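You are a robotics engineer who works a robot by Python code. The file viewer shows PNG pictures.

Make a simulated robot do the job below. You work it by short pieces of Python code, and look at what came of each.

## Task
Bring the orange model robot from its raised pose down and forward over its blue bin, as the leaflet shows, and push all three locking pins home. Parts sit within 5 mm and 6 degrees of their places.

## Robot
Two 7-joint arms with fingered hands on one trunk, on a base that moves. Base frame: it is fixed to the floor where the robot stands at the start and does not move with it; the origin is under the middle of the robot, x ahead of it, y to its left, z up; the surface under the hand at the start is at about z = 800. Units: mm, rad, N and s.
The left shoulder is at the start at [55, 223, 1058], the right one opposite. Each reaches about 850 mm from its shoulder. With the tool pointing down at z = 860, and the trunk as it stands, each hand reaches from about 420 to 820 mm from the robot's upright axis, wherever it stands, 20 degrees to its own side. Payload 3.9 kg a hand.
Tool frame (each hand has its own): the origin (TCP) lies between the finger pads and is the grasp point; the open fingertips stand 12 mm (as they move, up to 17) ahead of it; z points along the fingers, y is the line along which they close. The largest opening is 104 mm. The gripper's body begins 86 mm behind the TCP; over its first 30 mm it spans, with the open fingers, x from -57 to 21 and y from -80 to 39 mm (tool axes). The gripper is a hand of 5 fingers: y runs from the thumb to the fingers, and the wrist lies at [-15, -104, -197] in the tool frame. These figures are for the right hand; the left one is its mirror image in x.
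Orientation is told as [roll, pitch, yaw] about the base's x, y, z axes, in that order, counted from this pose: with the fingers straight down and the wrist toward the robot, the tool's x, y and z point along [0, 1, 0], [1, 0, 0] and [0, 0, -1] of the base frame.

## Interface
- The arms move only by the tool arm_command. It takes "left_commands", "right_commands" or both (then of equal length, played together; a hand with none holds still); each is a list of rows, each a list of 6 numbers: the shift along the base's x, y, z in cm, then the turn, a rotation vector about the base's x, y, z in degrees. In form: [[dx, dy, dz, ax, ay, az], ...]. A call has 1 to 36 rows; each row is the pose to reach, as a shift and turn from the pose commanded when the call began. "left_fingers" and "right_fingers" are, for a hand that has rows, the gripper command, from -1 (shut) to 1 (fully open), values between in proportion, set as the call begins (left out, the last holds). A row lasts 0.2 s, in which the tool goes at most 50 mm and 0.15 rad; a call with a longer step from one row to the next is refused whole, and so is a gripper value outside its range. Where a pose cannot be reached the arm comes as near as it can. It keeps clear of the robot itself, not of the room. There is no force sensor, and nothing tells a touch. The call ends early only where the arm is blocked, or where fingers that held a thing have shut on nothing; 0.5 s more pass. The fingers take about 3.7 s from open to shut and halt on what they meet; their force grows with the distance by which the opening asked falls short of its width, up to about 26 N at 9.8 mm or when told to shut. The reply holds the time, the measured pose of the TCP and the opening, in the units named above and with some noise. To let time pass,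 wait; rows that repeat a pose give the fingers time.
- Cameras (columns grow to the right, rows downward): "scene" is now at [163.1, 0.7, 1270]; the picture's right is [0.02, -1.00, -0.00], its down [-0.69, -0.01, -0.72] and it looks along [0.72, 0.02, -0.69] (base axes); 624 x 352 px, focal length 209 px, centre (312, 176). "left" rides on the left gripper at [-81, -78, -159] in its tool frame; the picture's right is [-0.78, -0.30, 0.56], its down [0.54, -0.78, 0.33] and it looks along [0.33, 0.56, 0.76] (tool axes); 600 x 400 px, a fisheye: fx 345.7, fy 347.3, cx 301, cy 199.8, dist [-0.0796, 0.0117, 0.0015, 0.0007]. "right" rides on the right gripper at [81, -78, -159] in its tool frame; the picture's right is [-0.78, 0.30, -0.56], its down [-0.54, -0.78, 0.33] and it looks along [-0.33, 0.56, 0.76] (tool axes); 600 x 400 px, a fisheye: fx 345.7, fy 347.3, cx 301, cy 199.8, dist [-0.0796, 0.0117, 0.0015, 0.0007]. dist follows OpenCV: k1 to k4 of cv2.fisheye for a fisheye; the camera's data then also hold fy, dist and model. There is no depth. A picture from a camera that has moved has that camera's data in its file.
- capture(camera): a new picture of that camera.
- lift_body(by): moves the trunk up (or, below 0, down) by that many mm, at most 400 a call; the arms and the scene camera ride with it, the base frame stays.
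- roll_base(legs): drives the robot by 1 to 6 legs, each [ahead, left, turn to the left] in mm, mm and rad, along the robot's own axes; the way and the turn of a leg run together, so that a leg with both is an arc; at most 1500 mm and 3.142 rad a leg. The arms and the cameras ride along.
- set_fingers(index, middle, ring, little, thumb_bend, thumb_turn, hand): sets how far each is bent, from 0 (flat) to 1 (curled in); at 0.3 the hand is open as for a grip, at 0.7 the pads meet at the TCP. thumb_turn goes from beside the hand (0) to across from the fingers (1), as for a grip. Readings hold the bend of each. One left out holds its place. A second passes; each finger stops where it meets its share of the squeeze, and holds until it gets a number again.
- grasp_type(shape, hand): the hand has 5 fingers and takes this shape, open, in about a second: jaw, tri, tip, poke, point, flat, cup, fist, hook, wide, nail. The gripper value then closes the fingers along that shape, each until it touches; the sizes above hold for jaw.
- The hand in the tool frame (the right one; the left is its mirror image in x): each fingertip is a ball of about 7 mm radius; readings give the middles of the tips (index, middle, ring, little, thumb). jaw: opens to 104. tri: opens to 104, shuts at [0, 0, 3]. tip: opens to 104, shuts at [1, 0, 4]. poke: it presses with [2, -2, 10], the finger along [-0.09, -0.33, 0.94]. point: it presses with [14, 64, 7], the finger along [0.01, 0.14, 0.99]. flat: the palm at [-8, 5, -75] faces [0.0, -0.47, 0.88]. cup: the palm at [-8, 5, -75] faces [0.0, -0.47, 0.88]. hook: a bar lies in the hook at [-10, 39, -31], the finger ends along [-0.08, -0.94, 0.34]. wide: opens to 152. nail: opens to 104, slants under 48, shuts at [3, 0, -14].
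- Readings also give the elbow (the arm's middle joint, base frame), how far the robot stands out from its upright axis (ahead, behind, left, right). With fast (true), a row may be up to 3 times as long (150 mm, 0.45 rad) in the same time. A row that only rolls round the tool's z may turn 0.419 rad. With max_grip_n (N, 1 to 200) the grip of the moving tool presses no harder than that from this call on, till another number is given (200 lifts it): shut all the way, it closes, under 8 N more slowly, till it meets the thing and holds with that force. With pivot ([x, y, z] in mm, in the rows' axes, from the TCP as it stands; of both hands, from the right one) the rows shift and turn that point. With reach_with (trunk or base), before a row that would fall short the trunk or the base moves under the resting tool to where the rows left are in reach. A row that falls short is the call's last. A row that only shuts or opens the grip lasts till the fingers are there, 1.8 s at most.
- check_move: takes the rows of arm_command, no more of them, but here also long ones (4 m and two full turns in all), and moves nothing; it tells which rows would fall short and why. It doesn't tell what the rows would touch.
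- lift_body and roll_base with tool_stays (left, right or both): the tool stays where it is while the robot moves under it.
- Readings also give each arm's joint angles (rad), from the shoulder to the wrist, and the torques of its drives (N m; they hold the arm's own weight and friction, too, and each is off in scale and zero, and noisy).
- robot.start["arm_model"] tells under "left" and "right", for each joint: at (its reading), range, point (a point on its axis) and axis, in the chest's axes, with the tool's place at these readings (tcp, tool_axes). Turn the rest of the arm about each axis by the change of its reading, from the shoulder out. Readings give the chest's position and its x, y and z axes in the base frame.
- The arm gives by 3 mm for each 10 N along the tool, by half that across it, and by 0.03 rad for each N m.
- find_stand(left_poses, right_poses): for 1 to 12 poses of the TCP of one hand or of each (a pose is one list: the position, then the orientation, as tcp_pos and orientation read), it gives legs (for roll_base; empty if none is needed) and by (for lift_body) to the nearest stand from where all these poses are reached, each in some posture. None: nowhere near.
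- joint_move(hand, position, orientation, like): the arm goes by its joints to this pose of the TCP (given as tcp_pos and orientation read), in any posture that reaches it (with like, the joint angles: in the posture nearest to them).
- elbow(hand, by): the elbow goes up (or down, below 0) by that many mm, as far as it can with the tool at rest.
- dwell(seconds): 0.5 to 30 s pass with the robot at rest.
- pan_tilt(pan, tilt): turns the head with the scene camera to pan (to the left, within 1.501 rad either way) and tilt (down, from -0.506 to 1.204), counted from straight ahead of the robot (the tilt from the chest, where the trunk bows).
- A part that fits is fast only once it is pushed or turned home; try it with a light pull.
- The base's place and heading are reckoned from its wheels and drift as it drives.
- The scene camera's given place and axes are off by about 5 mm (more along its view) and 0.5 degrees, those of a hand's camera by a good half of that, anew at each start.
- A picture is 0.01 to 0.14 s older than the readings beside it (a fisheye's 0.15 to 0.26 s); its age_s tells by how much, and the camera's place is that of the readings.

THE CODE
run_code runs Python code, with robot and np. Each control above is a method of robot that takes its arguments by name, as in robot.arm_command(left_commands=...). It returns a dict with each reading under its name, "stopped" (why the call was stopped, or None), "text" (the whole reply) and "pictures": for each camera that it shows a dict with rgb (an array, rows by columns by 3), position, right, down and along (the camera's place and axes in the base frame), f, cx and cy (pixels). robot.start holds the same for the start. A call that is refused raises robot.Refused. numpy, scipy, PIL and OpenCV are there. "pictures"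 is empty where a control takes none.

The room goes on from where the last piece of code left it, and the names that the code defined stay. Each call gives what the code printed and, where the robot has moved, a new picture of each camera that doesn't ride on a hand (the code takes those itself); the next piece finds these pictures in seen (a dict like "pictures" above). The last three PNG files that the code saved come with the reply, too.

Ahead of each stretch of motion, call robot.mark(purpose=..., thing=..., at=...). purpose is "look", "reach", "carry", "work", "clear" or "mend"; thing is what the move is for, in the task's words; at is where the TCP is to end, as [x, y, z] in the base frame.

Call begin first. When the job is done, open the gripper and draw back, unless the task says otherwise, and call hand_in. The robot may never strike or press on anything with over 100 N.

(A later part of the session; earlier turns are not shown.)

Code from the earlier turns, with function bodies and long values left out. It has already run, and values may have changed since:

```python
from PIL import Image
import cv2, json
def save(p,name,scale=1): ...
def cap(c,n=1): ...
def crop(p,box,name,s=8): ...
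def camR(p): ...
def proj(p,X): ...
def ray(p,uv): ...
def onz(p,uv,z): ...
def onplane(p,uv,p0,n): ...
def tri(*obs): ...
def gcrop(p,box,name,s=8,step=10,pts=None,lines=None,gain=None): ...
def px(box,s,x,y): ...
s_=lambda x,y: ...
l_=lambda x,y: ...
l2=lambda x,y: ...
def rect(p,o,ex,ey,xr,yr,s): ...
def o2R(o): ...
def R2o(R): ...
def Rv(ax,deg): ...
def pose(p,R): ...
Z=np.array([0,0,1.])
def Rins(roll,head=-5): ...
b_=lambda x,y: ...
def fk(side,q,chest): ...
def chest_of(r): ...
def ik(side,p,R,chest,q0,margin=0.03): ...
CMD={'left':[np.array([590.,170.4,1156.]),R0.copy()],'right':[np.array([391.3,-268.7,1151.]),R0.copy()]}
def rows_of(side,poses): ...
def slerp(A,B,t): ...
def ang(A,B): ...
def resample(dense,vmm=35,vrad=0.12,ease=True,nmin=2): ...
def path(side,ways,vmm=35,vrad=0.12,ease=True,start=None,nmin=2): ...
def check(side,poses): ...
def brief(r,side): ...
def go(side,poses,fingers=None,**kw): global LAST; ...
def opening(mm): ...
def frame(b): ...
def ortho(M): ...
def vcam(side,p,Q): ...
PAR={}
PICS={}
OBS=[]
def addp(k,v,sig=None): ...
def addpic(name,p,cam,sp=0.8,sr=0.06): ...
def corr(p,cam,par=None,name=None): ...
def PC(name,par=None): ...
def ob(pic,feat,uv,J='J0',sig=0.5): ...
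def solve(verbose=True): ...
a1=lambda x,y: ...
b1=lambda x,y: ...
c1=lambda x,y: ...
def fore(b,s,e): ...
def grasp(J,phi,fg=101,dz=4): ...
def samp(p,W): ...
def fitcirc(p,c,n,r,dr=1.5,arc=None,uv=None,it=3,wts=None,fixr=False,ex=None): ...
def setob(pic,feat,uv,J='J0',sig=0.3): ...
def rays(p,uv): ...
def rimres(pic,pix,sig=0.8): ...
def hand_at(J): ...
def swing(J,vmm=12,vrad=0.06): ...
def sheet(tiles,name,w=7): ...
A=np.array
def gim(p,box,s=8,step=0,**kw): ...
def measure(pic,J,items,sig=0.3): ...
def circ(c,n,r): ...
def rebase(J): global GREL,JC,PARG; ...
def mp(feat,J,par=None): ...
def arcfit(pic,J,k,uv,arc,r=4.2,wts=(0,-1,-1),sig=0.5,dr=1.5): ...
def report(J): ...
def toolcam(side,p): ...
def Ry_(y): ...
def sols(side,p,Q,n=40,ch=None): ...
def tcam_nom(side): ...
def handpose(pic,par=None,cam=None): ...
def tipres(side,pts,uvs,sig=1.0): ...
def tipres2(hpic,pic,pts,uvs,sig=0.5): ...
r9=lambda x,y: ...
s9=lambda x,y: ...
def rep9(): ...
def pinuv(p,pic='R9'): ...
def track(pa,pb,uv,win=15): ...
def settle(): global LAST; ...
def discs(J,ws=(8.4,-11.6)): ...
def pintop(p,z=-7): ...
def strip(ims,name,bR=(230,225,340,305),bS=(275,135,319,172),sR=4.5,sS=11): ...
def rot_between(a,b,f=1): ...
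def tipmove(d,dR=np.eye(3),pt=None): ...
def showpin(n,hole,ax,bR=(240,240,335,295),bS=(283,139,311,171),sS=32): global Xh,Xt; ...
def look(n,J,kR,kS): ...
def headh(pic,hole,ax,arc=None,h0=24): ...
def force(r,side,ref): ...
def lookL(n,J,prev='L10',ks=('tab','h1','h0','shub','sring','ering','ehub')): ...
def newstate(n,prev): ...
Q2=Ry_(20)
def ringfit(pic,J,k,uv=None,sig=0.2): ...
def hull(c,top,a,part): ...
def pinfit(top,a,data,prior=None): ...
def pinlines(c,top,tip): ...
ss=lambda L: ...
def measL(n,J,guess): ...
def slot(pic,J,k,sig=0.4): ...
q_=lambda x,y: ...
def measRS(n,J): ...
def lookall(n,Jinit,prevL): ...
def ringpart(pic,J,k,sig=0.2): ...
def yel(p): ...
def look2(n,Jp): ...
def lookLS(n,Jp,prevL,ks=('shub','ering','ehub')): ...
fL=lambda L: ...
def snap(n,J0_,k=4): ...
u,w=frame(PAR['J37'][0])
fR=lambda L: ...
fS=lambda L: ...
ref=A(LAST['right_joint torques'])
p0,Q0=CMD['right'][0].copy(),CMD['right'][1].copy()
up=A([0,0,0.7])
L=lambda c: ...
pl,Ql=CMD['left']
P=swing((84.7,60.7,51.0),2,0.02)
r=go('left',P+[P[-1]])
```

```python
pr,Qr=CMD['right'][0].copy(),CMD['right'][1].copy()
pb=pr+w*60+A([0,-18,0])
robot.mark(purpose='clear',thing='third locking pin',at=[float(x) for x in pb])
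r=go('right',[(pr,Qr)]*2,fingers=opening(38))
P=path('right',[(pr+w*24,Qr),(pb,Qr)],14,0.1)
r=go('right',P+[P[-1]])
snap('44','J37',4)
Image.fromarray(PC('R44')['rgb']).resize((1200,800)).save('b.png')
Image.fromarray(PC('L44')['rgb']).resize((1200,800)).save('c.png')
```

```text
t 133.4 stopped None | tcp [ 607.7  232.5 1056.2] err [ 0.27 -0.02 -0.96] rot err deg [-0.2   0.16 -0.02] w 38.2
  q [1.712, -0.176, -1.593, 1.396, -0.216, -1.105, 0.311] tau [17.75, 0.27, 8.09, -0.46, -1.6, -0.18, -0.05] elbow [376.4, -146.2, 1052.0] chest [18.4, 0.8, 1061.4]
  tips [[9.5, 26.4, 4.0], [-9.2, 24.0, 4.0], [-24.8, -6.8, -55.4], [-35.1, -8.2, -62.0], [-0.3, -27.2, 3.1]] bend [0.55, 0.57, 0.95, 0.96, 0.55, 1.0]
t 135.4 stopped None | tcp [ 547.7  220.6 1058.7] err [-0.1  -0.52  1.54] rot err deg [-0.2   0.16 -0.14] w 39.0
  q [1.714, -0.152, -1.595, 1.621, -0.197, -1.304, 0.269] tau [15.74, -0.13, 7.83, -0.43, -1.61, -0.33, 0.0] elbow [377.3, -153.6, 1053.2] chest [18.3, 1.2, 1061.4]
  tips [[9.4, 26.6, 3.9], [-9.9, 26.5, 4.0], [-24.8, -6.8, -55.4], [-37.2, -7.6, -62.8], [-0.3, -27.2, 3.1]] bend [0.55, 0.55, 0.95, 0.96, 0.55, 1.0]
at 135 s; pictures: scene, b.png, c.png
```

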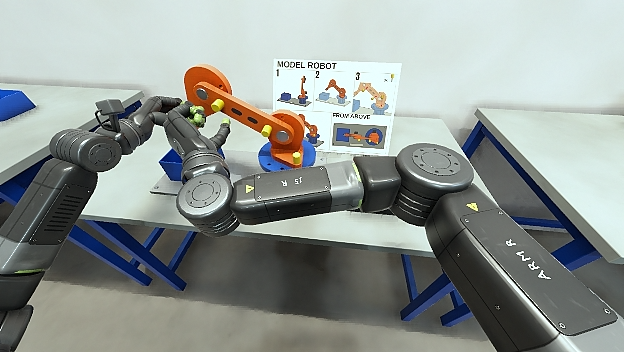

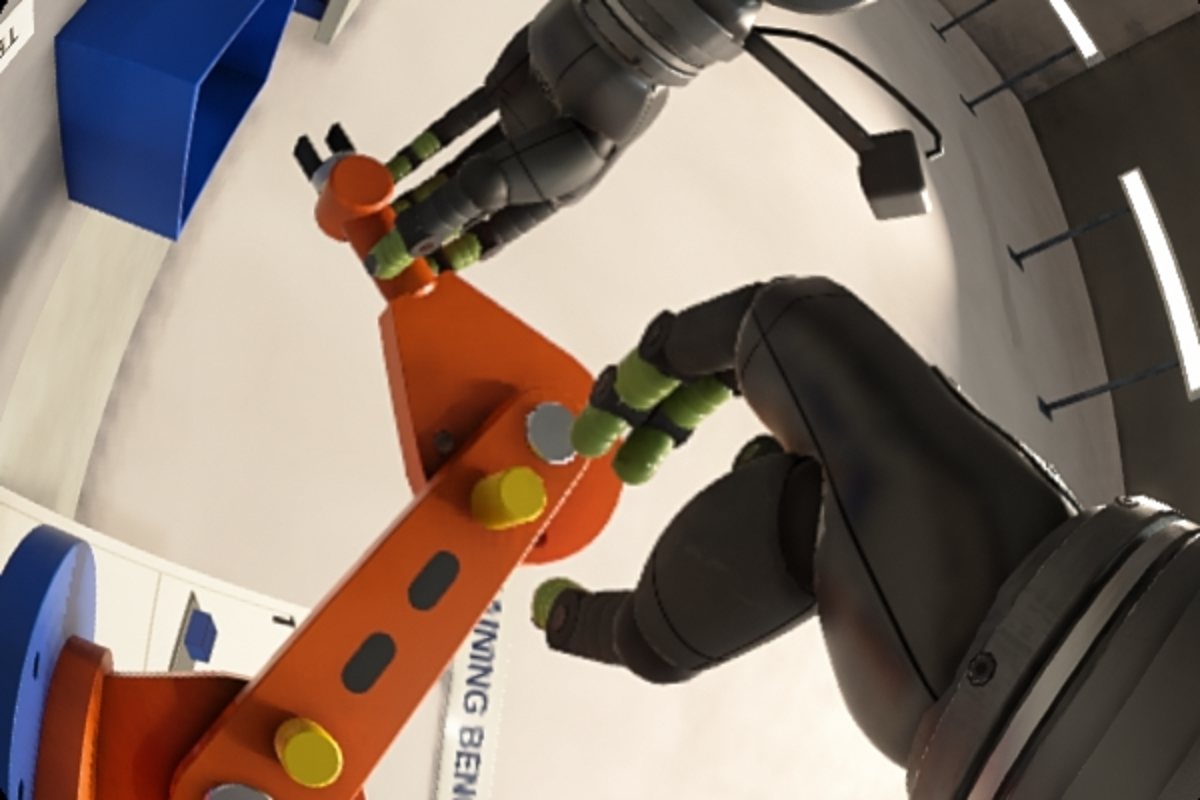

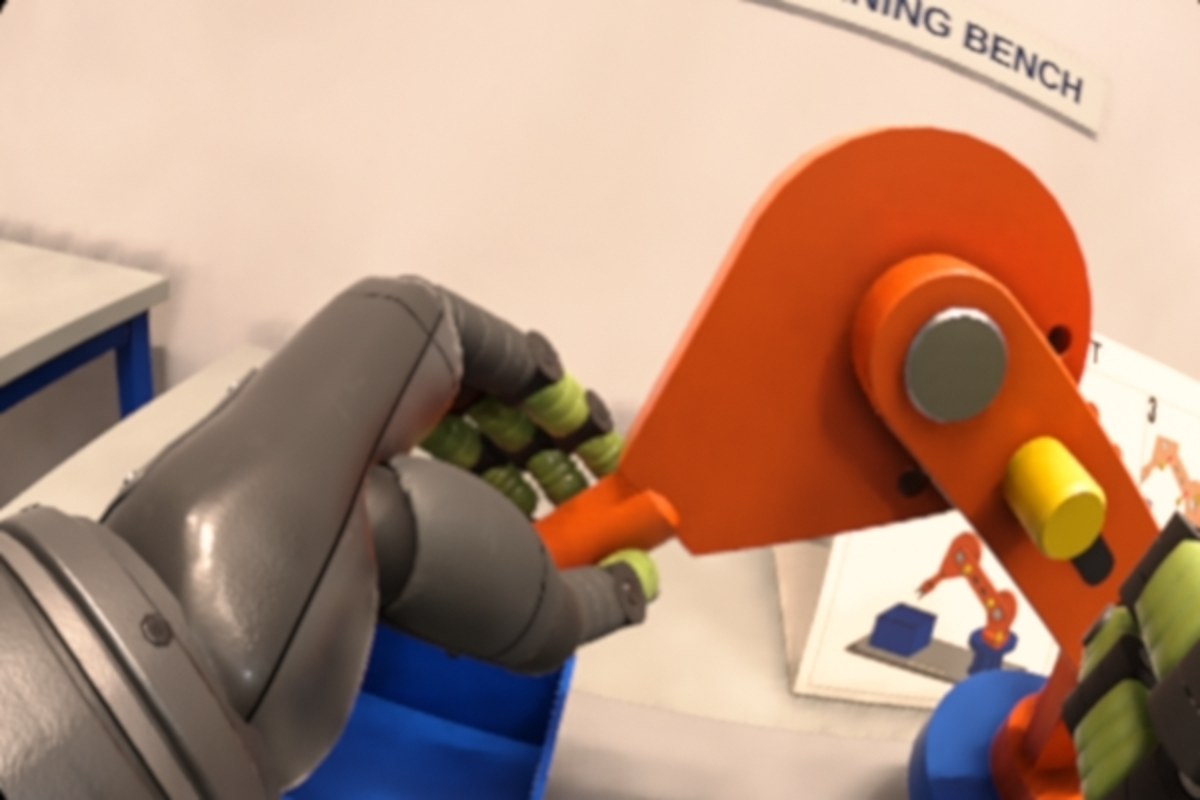

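```python
def meas_all(n,Jp,R=True,L=True):
    J='J'+n; addp(J,PAR[Jp],3); T=[]
    if L:
        T+=measure('L'+n,J,[('ehub',None),('e0',None),('e2',None)])
        for o in list(OBS):
            if o[0]=='L'+n and o[1] in('e0','e2'): setob(o[0],o[1],o[2],J,0.8)
    T+=measure('S'+n,J,[('ehub',None),('shub',None)])
    if R: T+=measure('R'+n,J,[('ehub',None)])
    for pic in (['R'+n] if R else [])+['S'+n]:
        for k in ['slot1','slot2']: slot(pic,J,k)
    im=Image.new('RGB',(200*len(T),200)); [im.paste(t,(200*i,0)) for i,t in enumerate(T)]; im.save('a.png')
meas_all('44','J37')
solve(False); report('J44')
print(sorted(set(o[1] for o in OBS)))
print([k for k in PAR if not k.startswith('J')])
print([(o[0],o[1]) for o in OBS if o[0] in ('S35','R35','L35','S34','R34')])
```

```text
L44 ehub [478.54 183.19] r 13.21 rms 0.12
L44 e0 [457.14 240.65] r 4.82 rms 0.46
L44 e2 [529.78 169.71] r 3.8 rms 0.26
S44 ehub [202.16  94.27] r 13.04 rms 0.25
S44 shub [282.37 136.38] r 15.98 rms 0.44
R44 ehub [277.02 216.61] r 13.25 rms 0.13
cost 232.7 dof 872
J44 [83.61 61.05 51.5 ] misalign base [-1.24] sh 1.05 el [-0.48] | from start 68.82592558590225 60.77646132647238 44.7273015594598
{'tab': [574.1, 58.7, 923.2], 'sring': [609.4, 128.5, 1000.4], 'ering': [621.1, 233.4, 1058.7]}
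['cb', 'cornerBR', 'cornerFR', 'ct', 'e0', 'e1', 'e2', 'ehub', 'ering', 'fa_BL', 'fa_BR', 'fa_TL', 'fa_TR', 'h0', 'h1', 'h2', 'hBL', 'hBR', 'hFL', 'hFR', 'leafBR', 'leafTL', 'leafTR', 'pin1', 'pin2', 'pin3', 's0', 'screwBR', 'screwFL', 'screwFR', 'shub', 'signBL', 'slot1', 'slot2', 'sring', 'tab', 'wrist']
['m_scene', 'm_left', 'm_right', 'C', 'zs', 'du', 'LU', 'wf', 'wh', 'wd', 'rs', 're', 'rb', 'zd', 'zt', 'at', 'a1', 'a2', 'Rd', 'LF', 'ww', 'ae1', 'ae2', 'wm1', 'wm2', 'corner', 'd_S0', 'd_L0', 'd_R0', 'd_L1', 'p_screwFR', 'p_cornerFR', 'p_screwBR', 'p_cornerBR', 'p_screwFL', 'p_pin1', 'p_pin2', 'p_pin3', 'p_leafBR', 'p_leafTR', 'p_fa_TL', 'p_fa_TR', 'p_fa_BR', 'p_fa_BL', 'p_leafTL', 'as1', 'd_L2', 'p_signBL', 'd_L4', 'd_R4', 'd_S4', 'a0', 'd_L5', 'd_R5', 'd_S5', 'ae0', 'as0', 'tslot1', 'tslot2', 'd_L6', 'd_R6', 'd_S6', 'd_L7', 'd_R7', 'd_S7', 'd_R8', 'p_hBL', 'p_hFL', 'p_hBR', 'p_hFR', 'd_R9', 'd_S9', 'd_R10', 'd_L10', 'd_S10', 'd_R12', 'd_S12', 'd_R13', 'd_S13', 'd_R14', 'd_S14', 'd_R15', 'd_S15', 'd_R16', 'd_S16', 'd_R17', 'd_S17', 'd_R18', 'd_S18', 'd_R19', 'd_S19', 'd_R20', 'd_S20', 'd_R21', 'd_S21', 'd_R22', 'd_S22', 'd_R23', 'd_S23', 'd_L23', 'd_R24', 'd_R25', 'd_S25', 'd_L25', 'd_L26', 'd_S26', 'd_R26', 'd_L27', 'd_R27', 'd_S27', 'd_L28', 'd_R28', 'd_S28', 'd_R29', 'd_S29', 'd_R30', 'd_S30', 'd_L31', 'd_S31', 'd_L32', 'd_S32', 'd_L33', 'd_S33', 'd_L34', 'd_S34', 'd_R35', 'd_S35', 'd_L35', 'd_R36', 'd_L36', 'd_S36', 'd_R37', 'd_L37', 'd_S37', 'd_R38', 'd_L38', 'd_S38', 'd_R39', 'd_L39', 'd_S39', 'd_R40', 'd_L40', 'd_S40', 'd_R41', 'd_L41', 'd_S41', 'd_R42', 'd_L42', 'd_S42', 'd_R43', 'd_L43', 'd_S43', 'd_R44', 'd_L44', 'd_S44']
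[('S34', 'shub'), ('S34', 'ering'), ('S34', 'ehub'), ('R35', 'shub'), ('S35', 'h1'), ('S35', 'shub'), ('S35', 'ering'), ('S35', 'ehub'), ('S35', 'slot1'), ('S35', 'slot2'), ('L35', 'ehub'), ('L35', 'ering'), ('L35', 'e0'), ('L35', 'slot2')]
at 135 s; pictures: a.png
```

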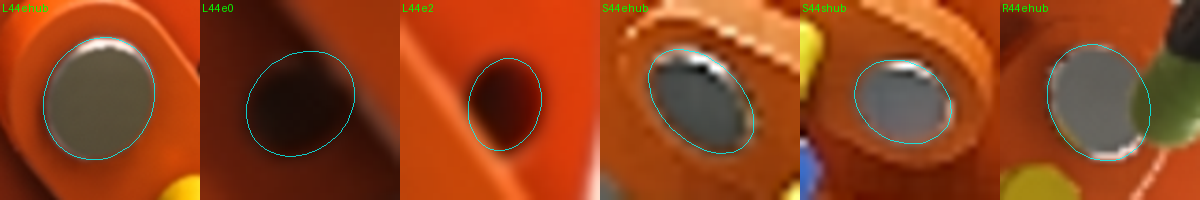

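```python
stat=[k[2:] for k in PAR if k.startswith('p_') and not k.startswith('p_pin')]
SP={k:PAR['p_'+k] for k in stat}; SP.update({k:mp(k,'J44') for k in['h0','h1','h2']})
for pic in ['S44','L44','R44']:
    c=PC(pic); H,W_=c['rgb'].shape[:2]
    print(pic,{k:proj(c,v)[0].round(1).tolist() for k,v in SP.items() if 0<proj(c,v)[0][0]<W_ and 0<proj(c,v)[0][1]<H})
print({k:[(o[0],o[2].round(1).tolist()) for o in OBS if o[1]==k] for k in ['leafTL','leafTR','fa_TL','fa_TR','fa_BL','fa_BR','signBL','h1']})
gcrop(PC('S44'),(170,55,410,180),'a.png',6,10,gain=0.8,pts=list(SP.values()))
gcrop(PC('R44'),(0,250,200,400),'b.png',6,10,gain=0.8,pts=list(SP.values()),lines=[circ(np.r_[PAR['C'],PAR['zd']],Z,PAR['Rd'][0])])
gcrop(PC('L44'),(380,250,600,400),'c.png',6,10,gain=0.8,pts=list(SP.values()),lines=[circ(np.r_[PAR['C'],PAR['zd']],Z,PAR['Rd'][0])])
```

```text
S44 {'screwFR': [316.4, 202.2], 'cornerFR': [321.0, 207.6], 'screwBR': [322.2, 159.4], 'cornerBR': [326.3, 158.2], 'screwFL': [156.3, 187.5], 'leafBR': [387.7, 156.4], 'leafTR': [401.9, 63.8], 'fa_TL': [333.8, 123.1], 'fa_TR': [387.1, 126.3], 'fa_BR': [383.6, 149.1], 'fa_BL': [331.9, 145.5], 'leafTL': [273.5, 59.2], 'hBL': [347.5, 191.7], 'hFL': [347.5, 205.5], 'hBR': [405.0, 196.8], 'hFR': [408.8, 211.2], 'h0': [269.0, 164.6], 'h1': [282.1, 168.7], 'h2': [297.3, 166.8]}
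L44 {'screwBR': [518.9, 378.2], 'cornerBR': [521.1, 373.4], 'leafBR': [586.7, 355.8], 'fa_TL': [537.8, 292.3], 'fa_TR': [597.2, 301.6], 'fa_BR': [585.5, 343.1], 'fa_BL': [523.8, 341.6], 'leafTL': [443.2, 125.2]}
R44 {'leafTL': [163.6, 306.0], 'signBL': [234.3, 256.3], 'h0': [17.5, 332.8], 'h1': [9.7, 396.6]}
{'leafTL': [('L0', [270.5, 49.7]), ('L5', [355.2, 284.8]), ('S6', [272.9, 60.0])], 'leafTR': [('S0', [400.8, 64.2]), ('R0', [353.5, 12.2])], 'fa_TL': [('S0', [333.1, 123.1]), ('L0', [467.0, 82.5]), ('R0', [202.7, 23.7]), ('R13', [277.6, 55.6])], 'fa_TR': [('S0', [386.3, 126.2]), ('L0', [547.8, 37.0]), ('R0', [274.7, 80.7]), ('R8', [366.8, 64.0]), ('R13', [380.0, 86.8])], 'fa_BL': [('S0', [331.1, 145.8]), ('L0', [486.2, 124.2]), ('R0', [178.3, 55.5]), ('R8', [210.4, 18.0])], 'fa_BR': [('S0', [382.8, 148.9]), ('L0', [562.2, 78.2]), ('R0', [248.5, 111.0]), ('L1', [495.3, 313.2]), ('R8', [322.4, 108.0]), ('S9', [382.7, 149.1]), ('S10', [382.7, 149.1]), ('S12', [382.8, 149.0])], 'signBL': [('L1', [139.6, 98.0]), ('L2', [10.8, 119.2]), ('L5', [300.8, 172.4]), ('L4', [119.2, 146.0])], 'h1': [('S0', [281.3, 169.0]), ('R5', [53.1, 56.3]), ('S5', [281.3, 169.3]), ('R0', [53.1, 56.3]), ('L0', [478.8, 286.3]), ('R6', [53.1, 56.2]), ('S6', [281.1, 169.1]), ('R7', [53.3, 56.1]), ('S7', [281.1, 169.1]), ('S10', [281.4, 169.2]), ('R13', [199.5, 301.7]), ('R15', [199.7, 301.7]), ('S13', [281.7, 170.1]), ('S15', [281.7, 170.1]), ('R16', [201.6, 303.5]), ('S16', [281.7, 170.1]), ('R17', [203.7, 297.5]), ('S17', [282.2, 170.1]), ('R18', [213.3, 299.4]), ('S18', [281.6, 168.6]), ('R19', [227.3, 299.8]), ('S19', [281.6, 168.5]), ('R20', [229.0, 299.6]), ('S20', [281.6, 168.6]), ('R21', [229.6, 299.3]), ('S21', [281.6, 168.6]), ('R22', [225.3, 300.8]), ('S22', [281.6, 168.5]), ('R23', [208.4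, 301.9]), ('S23', [281.9, 169.2]), ('S25', [281.6, 168.6]), ('S26', [281.7, 168.6]), ('S27', [282.4, 168.6]), ('S28', [282.1, 168.6]), ('S29', [282.2, 168.6]), ('S35', [282.0, 169.0])]}
at 135 s; pictures: a.png, b.png, c.png
```

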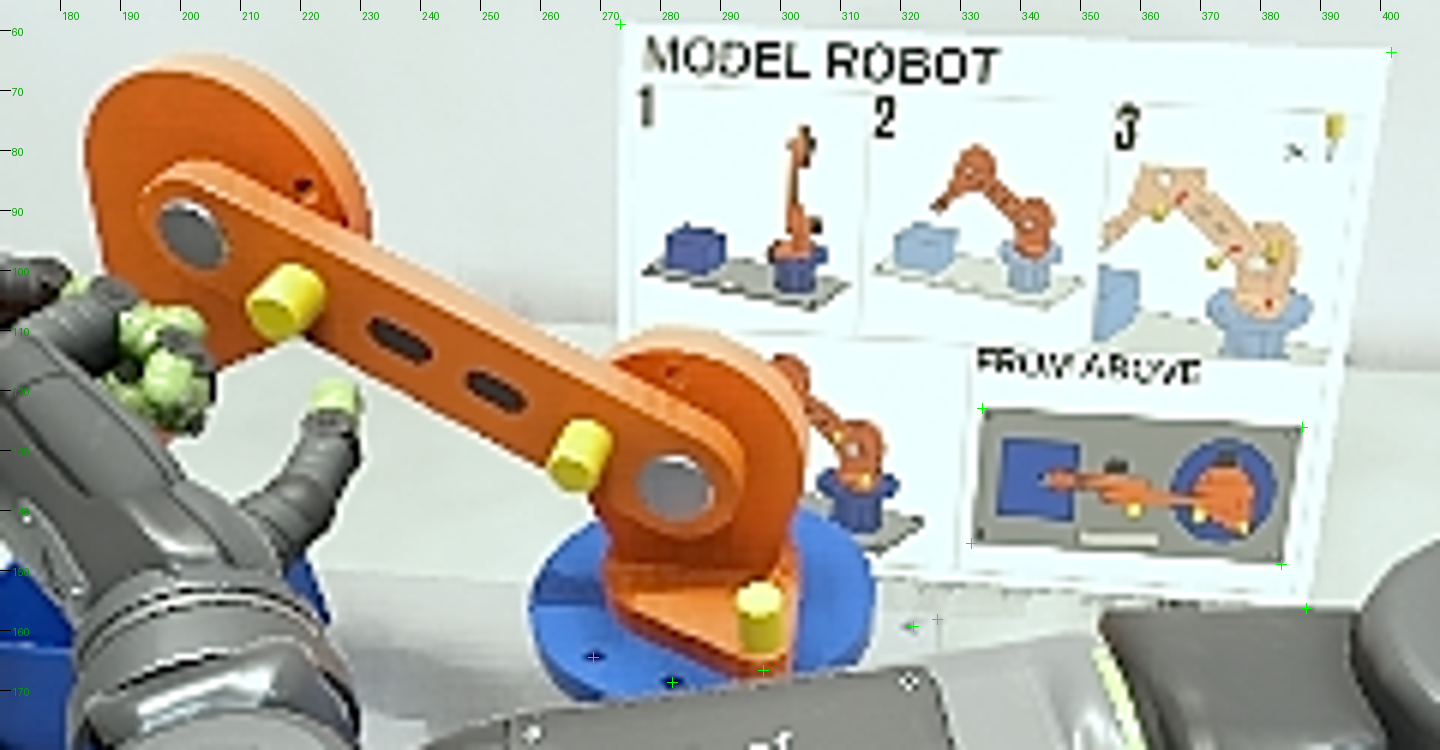

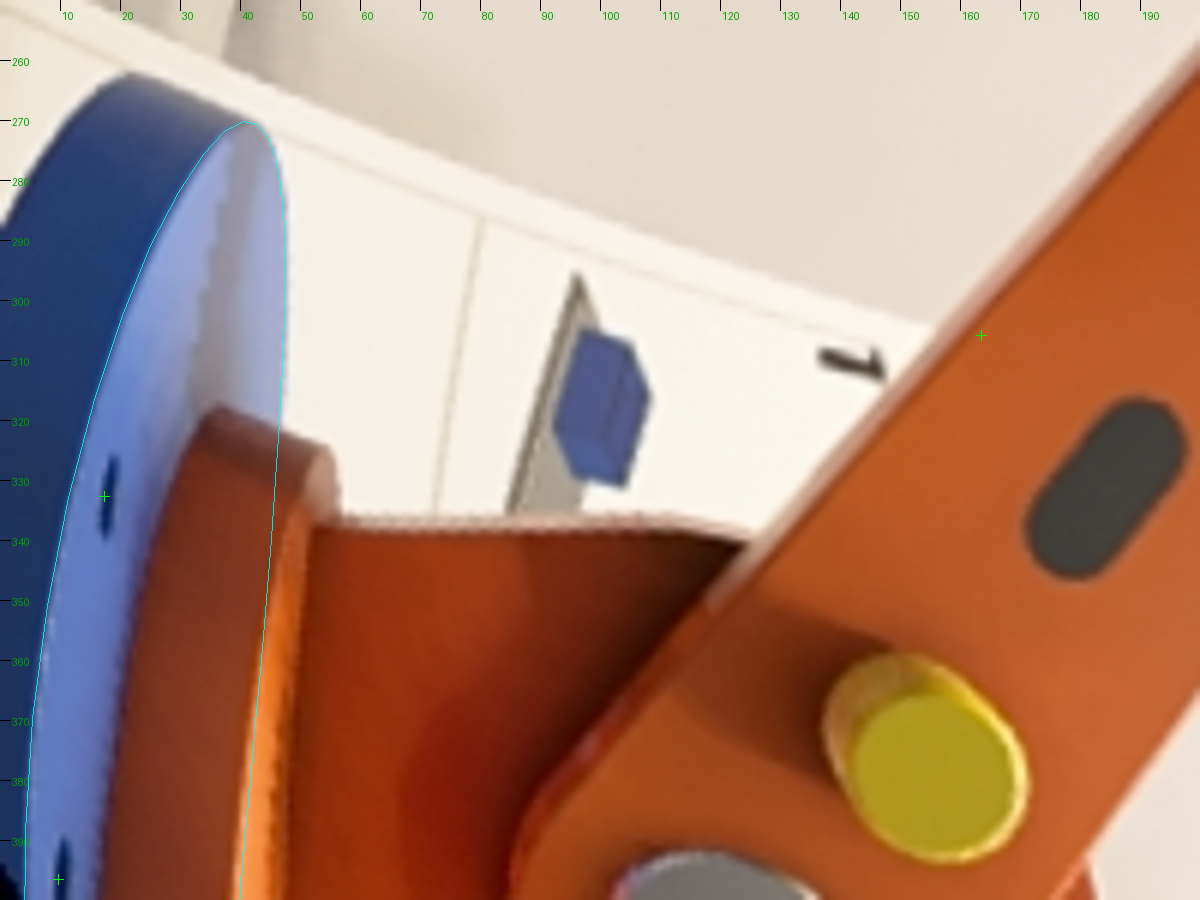

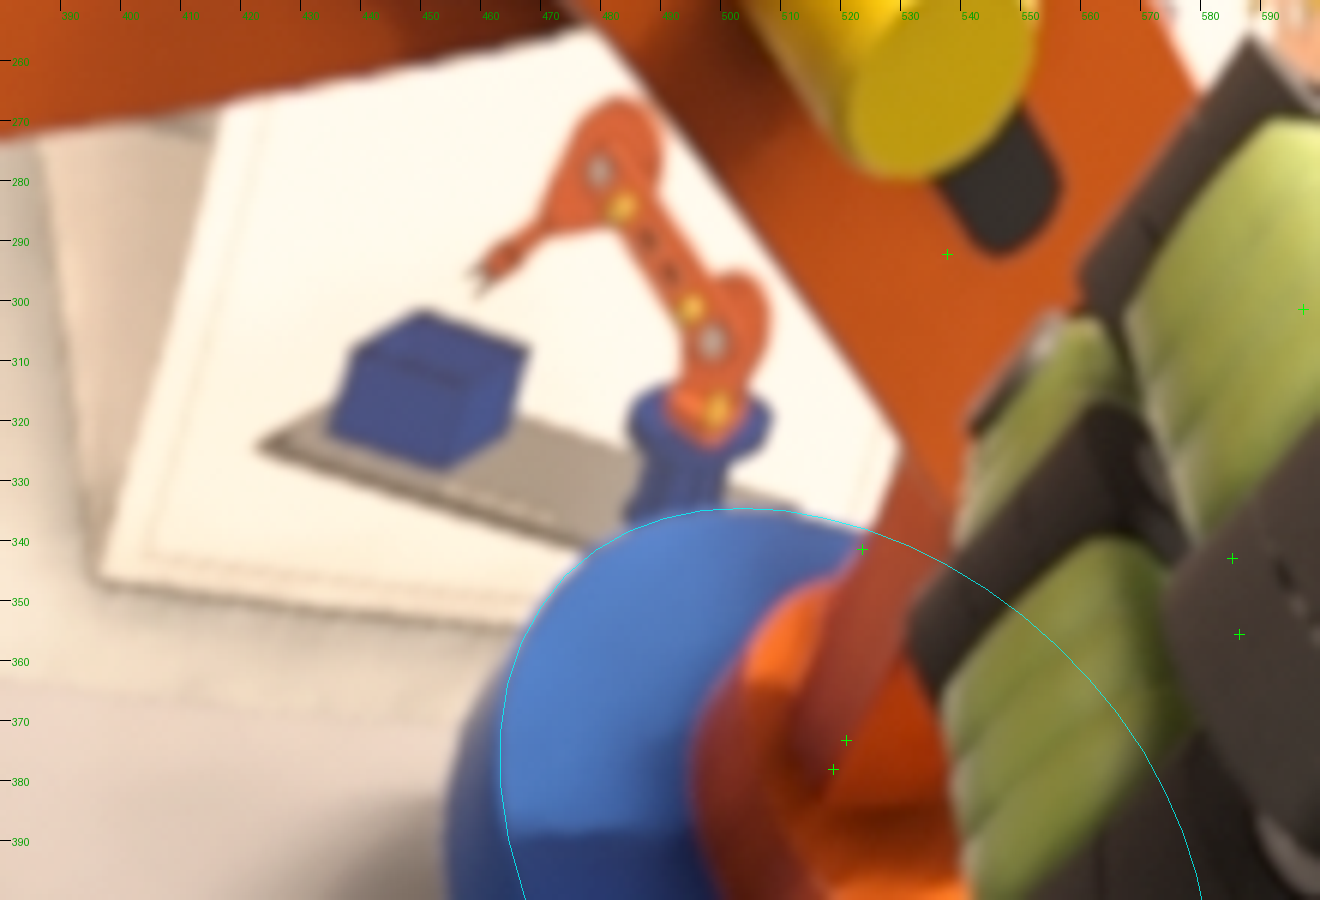

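```python
setob('R44','h0',(18.2,332.4),'J44',0.5); setob('S44','h0',(268.7,164.3),'J44',0.4)
for k,uv in dict(fa_TL=(333.7,122.9),fa_TR=(387.0,126.1),fa_BR=(383.4,148.8),fa_BL=(331.8,145.5)).items(): setob('S44',k,uv,'J44',0.4)
solve(False); report('J44')
rebase('J44')
bt=float(PAR['a2'][0]-PAR['at'][0])
P=swing((bt,60.0,50.1),2,0.02)
print(bt,len(P),P[-1][0]-CMD['left'][0])
robot.mark(purpose='work',thing='orange model robot (settle it over the bin)',at=[float(x) for x in P[-1][0]])
r=go('left',P+[P[-1]])
snap('45','J44',4)
PAR['Jx']=A([bt,60.2,50.3]); meas_all('45','Jx'); del PAR['Jx']
def track(p0,p1,uv,h=7):
    g0=cv2.cvtColor(PICS[p0][0]['rgb'],cv2.COLOR_RGB2GRAY); g1=cv2.cvtColor(PICS[p1][0]['rgb'],cv2.COLOR_RGB2GRAY)
    g1=np.clip(g1*(g0.mean()/g1.mean()),0,255).astype(np.uint8)
    q,st,e=cv2.calcOpticalFlowPyrLK(g0,g1,np.float32([[uv]])-0.5,None,winSize=(2*h+1,2*h+1),maxLevel=0,criteria=(3,50,0.001))
    return q[0,0]+0.5
for o in list(OBS):
    if o[0] in('R44','S44') and (o[1] in('h0',) or o[1].startswith('fa_')):
        q=track(o[0],o[0][0]+'45',o[2],4 if o[1]=='h0' else 7); print(o[0],o[1],q-o[2]); setob(o[0][0]+'45',o[1],q,'J45',o[4])
solve(False); report('J45')
```

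```text
cost 234.3 dof 884
J44 [83.7  61.07 51.49] misalign base [-1.12] sh 1.07 el [-0.46] | from start 68.93301366860359 60.788331663345915 44.743637214216314
{'tab': [574.1, 58.6, 923.2], 'sring': [609.3, 128.5, 1000.4], 'ering': [620.9, 233.3, 1058.7]}
84.82923589758178 6 [-4.7   0.38  4.86]
t 136.9 stopped None | tcp [ 650.2  330.3 1004.2] err [ 0.62 -0.18 -1.68] rot err deg [-0.22 -0.16 -0.36] w 21.7
  q [0.789, 0.939, -0.241, 1.749, 0.958, -0.665, 0.99] tau [14.0, 9.24, 11.54, 3.89, -0.36, 2.46, 0.4] elbow [185.3, 484.4, 910.9] chest [19.2, 1.7, 1062.3]
  tips [[-6.1, 19.1, 3.6], [11.2, 20.3, 4.6], [26.7, 23.5, -0.2], [41.3, 16.0, -13.1], [0.3, -16.5, 3.1]] bend [0.61, 0.6, 0.58, 0.65, 0.63, 1.0]
L45 ehub [477.75 184.44] r 13.12 rms 0.12
L45 e0 [456.27 241.79] r 4.76 rms 0.4
L45 e2 [529.11 170.86] r 3.71 rms 0.29
S45 ehub [201.82  94.02] r 13.03 rms 0.34
S45 shub [282.77 136.38] r 15.87 rms 0.42
R45 ehub [281.94 218.53] r 13.3 rms 0.23
R44 h0 [0.45 0.83]
S44 h0 [ 0.1  -0.06]
S44 fa_TL [ 0.05 -0.03]
S44 fa_TR [ 0.15 -0.  ]
S44 fa_BR [0.2  0.02]
S44 fa_BL [ 0.12 -0.03]
cost 238.4 dof 916
J45 [84.99 60.36 50.41] misalign base [0.15] sh 0.36 el [-0.06] | from start 70.20951626160192 60.07038530307929 45.12269070250028
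{'tab': [574.9, 57.3, 923.3], 'sring': [608.5, 127.7, 1000.8], 'ering': [617.7, 232.1, 1060.5]}
at 137 s; pictures: scene, a.png
```

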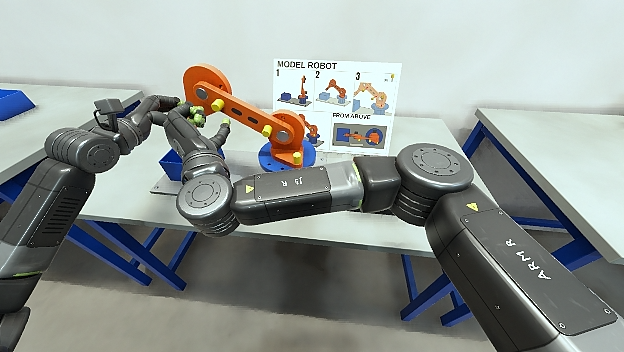

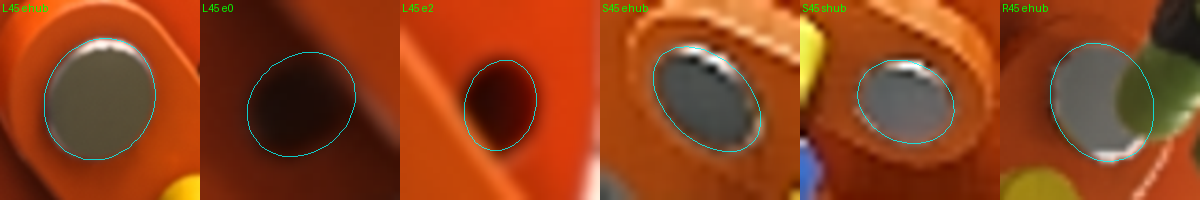

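```python
pl,Ql=CMD['left'][0].copy(),CMD['left'][1].copy()
robot.mark(purpose='clear',thing='orange model robot',at=[560.,395.,1045.])
r=go('left',[(pl,Ql)]*2,fingers=opening(62))
snap('46','J45',4)
meas_all('46','J45')
for o in list(OBS):
    if o[0] in('R44','S44') and (o[1] in('h0',) or o[1].startswith('fa_')):
        q=track(o[0],o[0][0]+'46',o[2],4 if o[1]=='h0' else 7); setob(o[0][0]+'46',o[1],q,'J46',o[4])
solve(False); report('J46')
u,w=frame(PAR['J46'][0])
def homelines(c,J):
    u,w=frame(PAR[J][0]); out=[]
    for k,ax in [('ering',w),('sring',w),('tab',Z)]:
        h=mp(k,J); out+=pinlines(c,h+ax*24.2,h-ax*31.8)[:4]
    return out
gcrop(PC('L46'),(480,200,580,300),'a.png',9,10,gain=0.8,lines=homelines(PC('L46'),'J46'))
gcrop(PC('R46'),(120,200,300,400),'b.png',6,10,gain=0.8,lines=homelines(PC('R46'),'J46'))
gcrop(PC('S46'),(195,85,320,175),'c.png',11,10,gain=0.8,lines=homelines(PC('S46'),'J46'))
```

```text
t 138.7 stopped None | tcp [ 649.9  330.4 1004.7] err [ 0.32 -0.08 -1.18] rot err deg [-0.36 -0.24 -0.26] w 62.6
  q [0.791, 0.939, -0.241, 1.747, 0.96, -0.665, 0.988] tau [11.59, 9.49, 9.24, 3.47, -0.34, 1.28, 0.28] elbow [188.5, 482.7, 907.2] chest [18.2, 4.0, 1062.5]
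  tips [[-6.6, 38.3, 3.8], [11.1, 38.1, 4.0], [27.2, 39.1, 0.5], [42.3, 40.4, -11.6], [-0.1, -39.1, 2.7]] bend [0.46, 0.46, 0.46, 0.46, 0.46, 1.0]
L46 ehub [477.59 185.45] r 13.14 rms 0.11
L46 e0 [456.05 242.39] r 4.83 rms 0.42
L46 e2 [528.56 171.65] r 3.57 rms 0.34
S46 ehub [201.88  94.07] r 13.07 rms 0.44
S46 shub [282.88 136.44] r 16.04 rms 0.37
R46 ehub [281.94 218.51] r 13.24 rms 0.21
cost 242.5 dof 948
J46 [84.96 60.37 50.52] misalign base [0.11] sh 0.37 el [-0.15] | from start 70.17088353967327 60.07900551212739 45.02588584563465
{'tab': [574.8, 57.4, 923.4], 'sring': [608.6, 127.7, 1000.8], 'ering': [617.8, 232.1, 1060.4]}
at 139 s; pictures: scene, a.png, b.png, c.png
```

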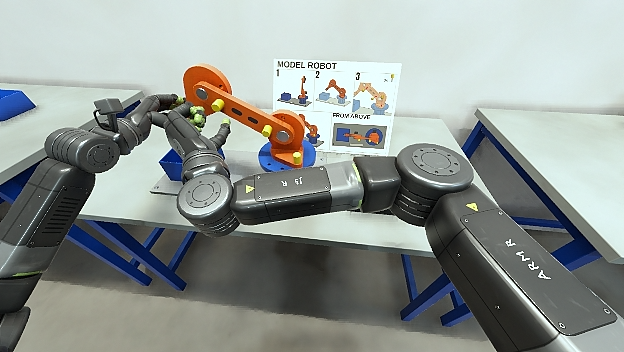

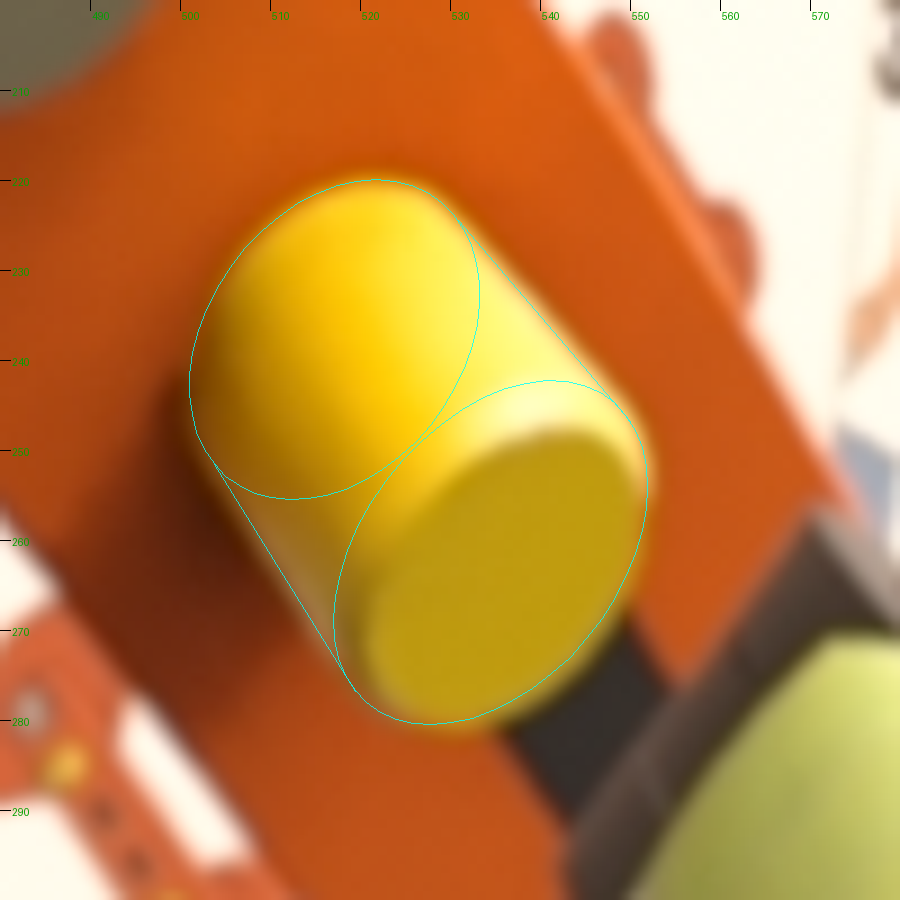

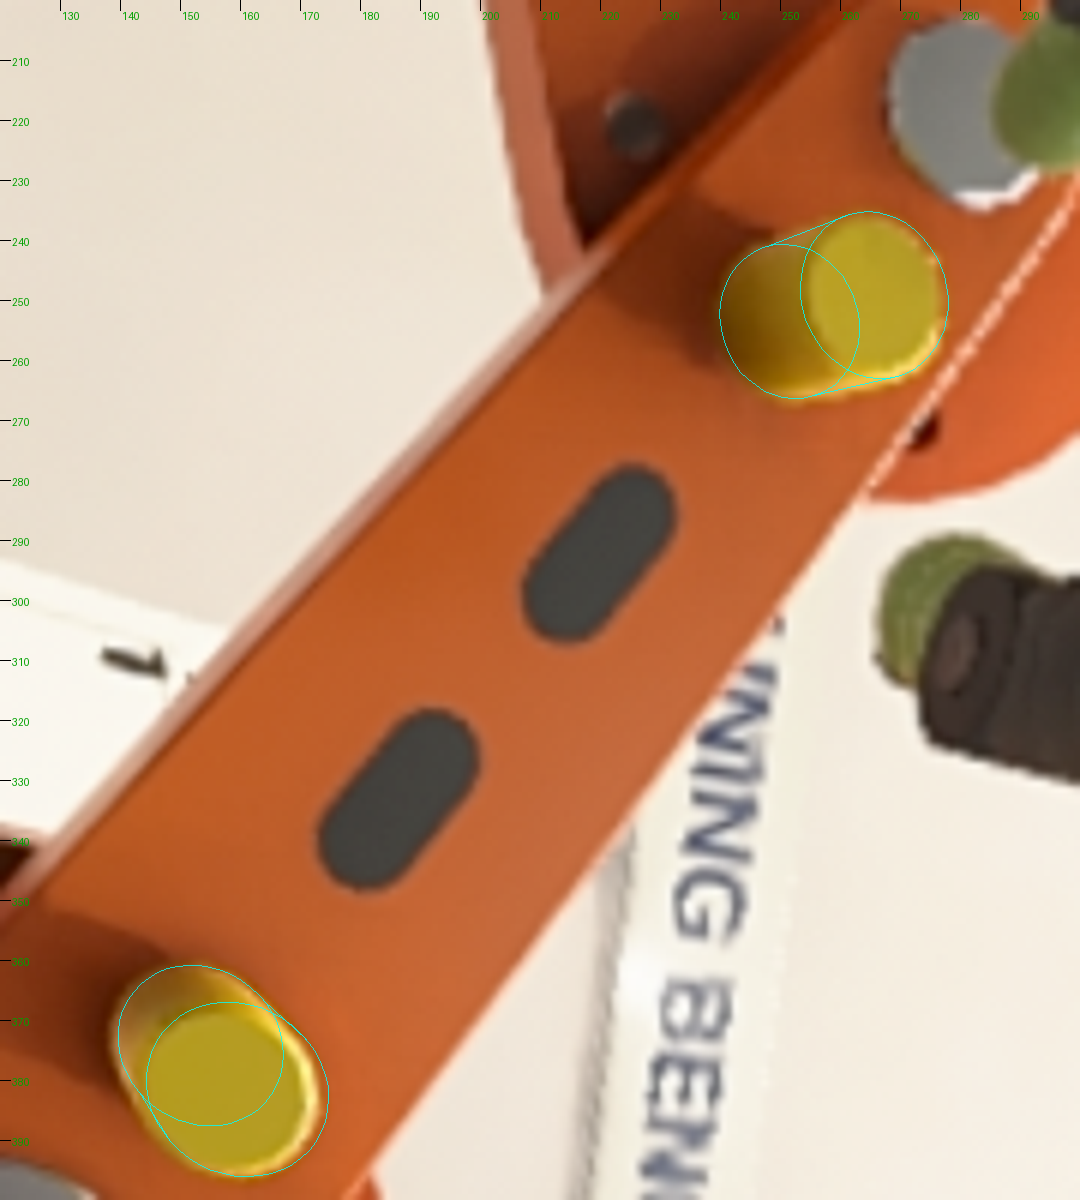

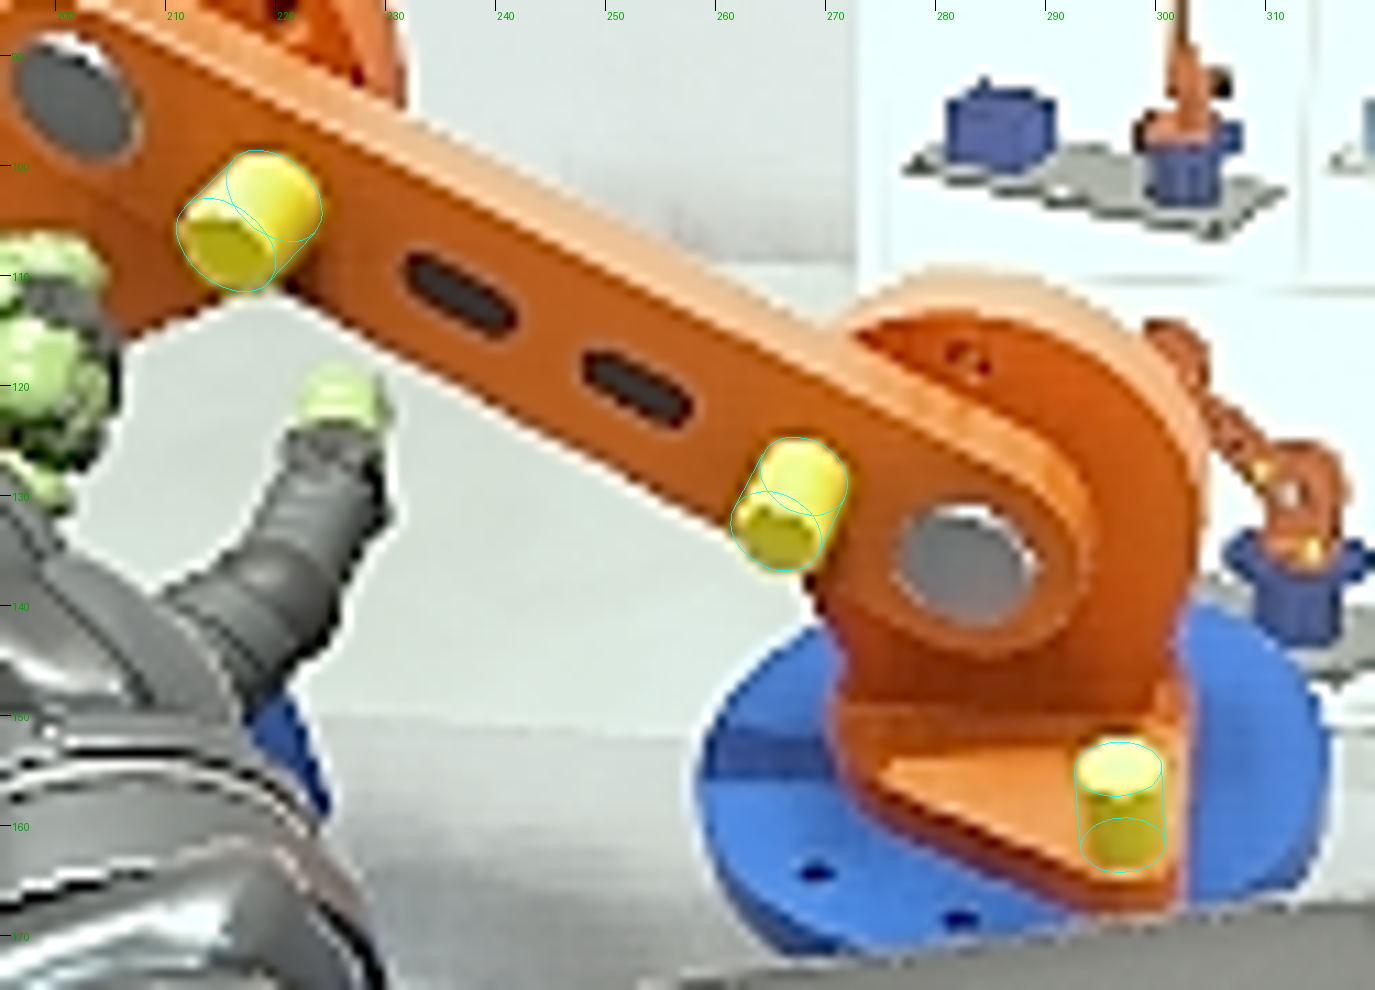

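```python
pr,Qr=CMD['right'][0].copy(),CMD['right'][1].copy()
PR_=path('right',[(A([495,170,1055]),Qr),(A([450,-110,1010]),slerp(Q2,Qr,0.6))],32,0.1)
PL_=path('left',[(pl-Ql[:,2]*55,Ql),(pl-Ql[:,2]*125+A([-15,0,-10]),Ql)],14,0.1)
print(len(PR_),len(PL_),PL_[-1][0])
n=max(len(PR_),len(PL_))
PR_+= [PR_[-1]]*(n-len(PR_)); PL_+=[PL_[-1]]*(n-len(PL_))
print(robot.check_move(left_commands=rows_of('left',PL_),right_commands=rows_of('right',PR_))['text'])
for a_,b_ in zip(PL_,PR_): print(a_[0].round(0),b_[0].round(0))
```

```text
14 12 [ 559.15  407.85 1058.73]
right hand would fall short: row 11, 12, 13, 14 (row 11: joint 4 at its end (1 is at the shoulder); short by 7.0 mm and 0.017 rad; the last pose is in reach with the trunk moved by 100.0 mm; with reach_with the robot looks for a place from which the rows are in reach)
left fingertips at the last pose, as now bent (base frame): [[592.0, 418.0, 1077.0], [592.0, 429.0, 1064.0], [591.0, 443.0, 1055.0], [586.0, 461.0, 1049.0], [530.0, 389.0, 1040.0]]
right fingertips at the last pose, as now bent (base frame): [[464.0, -86.0, 1011.0], [470.0, -97.0, 1024.0], [411.0, -114.0, 1058.0], [409.0, -121.0, 1069.0], [437.0, -131.0, 998.0]]
[ 647.  333. 1008.] [ 540.  215. 1057.]
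[ 642.  339. 1013.] [ 524.  203. 1057.]
[ 635.  347. 1020.] [ 502.  182. 1056.]
[ 627.  355. 1027.] [ 489.  155. 1054.]
[ 618.  363. 1032.] [ 480.  126. 1051.]
[ 609.  371. 1038.] [ 473.   97. 1048.]
[ 600.  379. 1043.] [ 466.   67. 1044.]
[ 590.  386. 1047.] [ 461.   38. 1039.]
[ 580.  394. 1052.] [ 457.    8. 1034.]
[ 570.  401. 1055.] [ 454.  -21. 1028.]
[ 563.  406. 1058.] [ 452.  -51. 1022.]
[ 559.  408. 1059.] [ 450.  -80. 1016.]
[ 559.  408. 1059.] [ 450. -100. 1012.]
[ 559.  408. 1059.] [ 450. -110. 1010.]
at 139 s; pictures: scene
```

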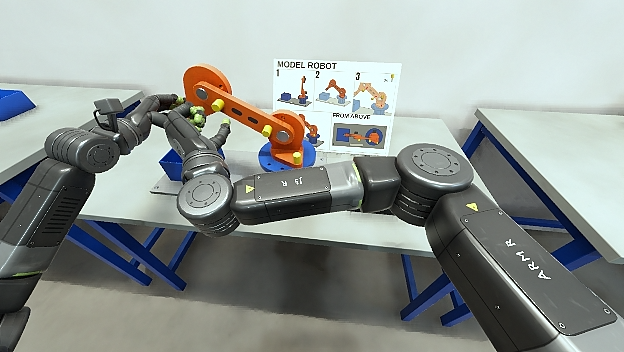

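```python
PR_=path('right',[(A([505,170,1055]),Qr),(A([505,-110,985]),slerp(Q2,Qr,0.5))],32,0.1)
PL_=path('left',[(pl-Ql[:,2]*55,Ql),(pl-Ql[:,2]*125+A([-15,0,-10]),Ql)],13,0.1)
n=max(len(PR_),len(PL_))+1
PR_+= [PR_[-1]]*(n-len(PR_)); PL_+=[PL_[-1]]*(n-len(PL_))
t=robot.check_move(left_commands=rows_of('left',PL_),right_commands=rows_of('right',PR_))['text']; print(n,t)
if 'fall short' not in t:
    robot.mark(purpose='clear',thing='orange model robot',at=[float(x) for x in PL_[-1][0]])
    r=robot.arm_command(left_commands=rows_of('left',PL_),right_commands=rows_of('right',PR_),right_fingers=float(opening(80)))
    CMD['left']=[A(PL_[-1][0]),PL_[-1][1]]; CMD['right']=[A(PR_[-1][0]),PR_[-1][1]]; LAST=r
    print(r['stopped']); brief(r,'left'); brief(r,'right')
    snap('47','J46',4)
    for nm,f in [('L47','a.png'),('R47','b.png')]: Image.fromarray(PC(nm)['rgb']).resize((1200,800),Image.BICUBIC).save(f)
    gcrop(PC('S47'),(140,50,410,220),'c.png',5,10,gain=0.8,lines=homelines(PC('S47'),'J46'))
```

```text
15 every row is in reach
left fingertips at the last pose, as now bent (base frame): [[592.0, 418.0, 1077.0], [592.0, 429.0, 1064.0], [591.0, 443.0, 1055.0], [586.0, 461.0, 1049.0], [530.0, 389.0, 1040.0]]
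right fingertips at the last pose, as now bent (base frame): [[521.0, -87.0, 985.0], [527.0, -99.0, 997.0], [472.0, -116.0, 1037.0], [472.0, -124.0, 1048.0], [490.0, -129.0, 973.0]]
None
t 142.2 stopped None | tcp [ 559.4  409.7 1057.6] err [ 0.25  1.85 -1.13] rot err deg [-0.47 -0.04 -0.31] w 62.6
  q [0.295, 1.278, 0.262, 1.864, 1.407, -0.604, 0.852] tau [8.04, 14.27, 10.41, 1.42, -0.21, 1.3, 0.38] elbow [84.8, 539.6, 969.5] chest [17.0, 0.8, 1062.4]
  tips [[-6.6, 38.3, 3.8], [11.1, 38.1, 4.0], [27.2, 39.1, 0.5], [42.3, 40.4, -11.6], [-0.1, -39.1, 2.7]] bend [0.46, 0.46, 0.46, 0.46, 0.46, 1.0]
t 142.2 stopped None | tcp [ 503.  -110.4  984.7] err [-2.  -0.4 -0.3] rot err deg [-0.31 -0.2   0.13] w 79.9
  q [1.445, 0.716, -1.114, 2.391, 0.421, -1.555, 0.459] tau [13.46, 1.5, 6.84, -0.15, -1.46, 0.61, -0.06] elbow [307.4, -422.6, 994.7] chest [17.0, 0.8, 1062.4]
  tips [[9.0, 46.9, 3.6], [-9.2, 46.9, 3.8], [-24.8, -6.8, -55.4], [-37.2, -7.6, -62.8], [0.1, -47.9, 2.4]] bend [0.39, 0.39, 0.95, 0.96, 0.39, 0.99]
at 142 s; pictures: scene, a.png, b.png, c.png
```

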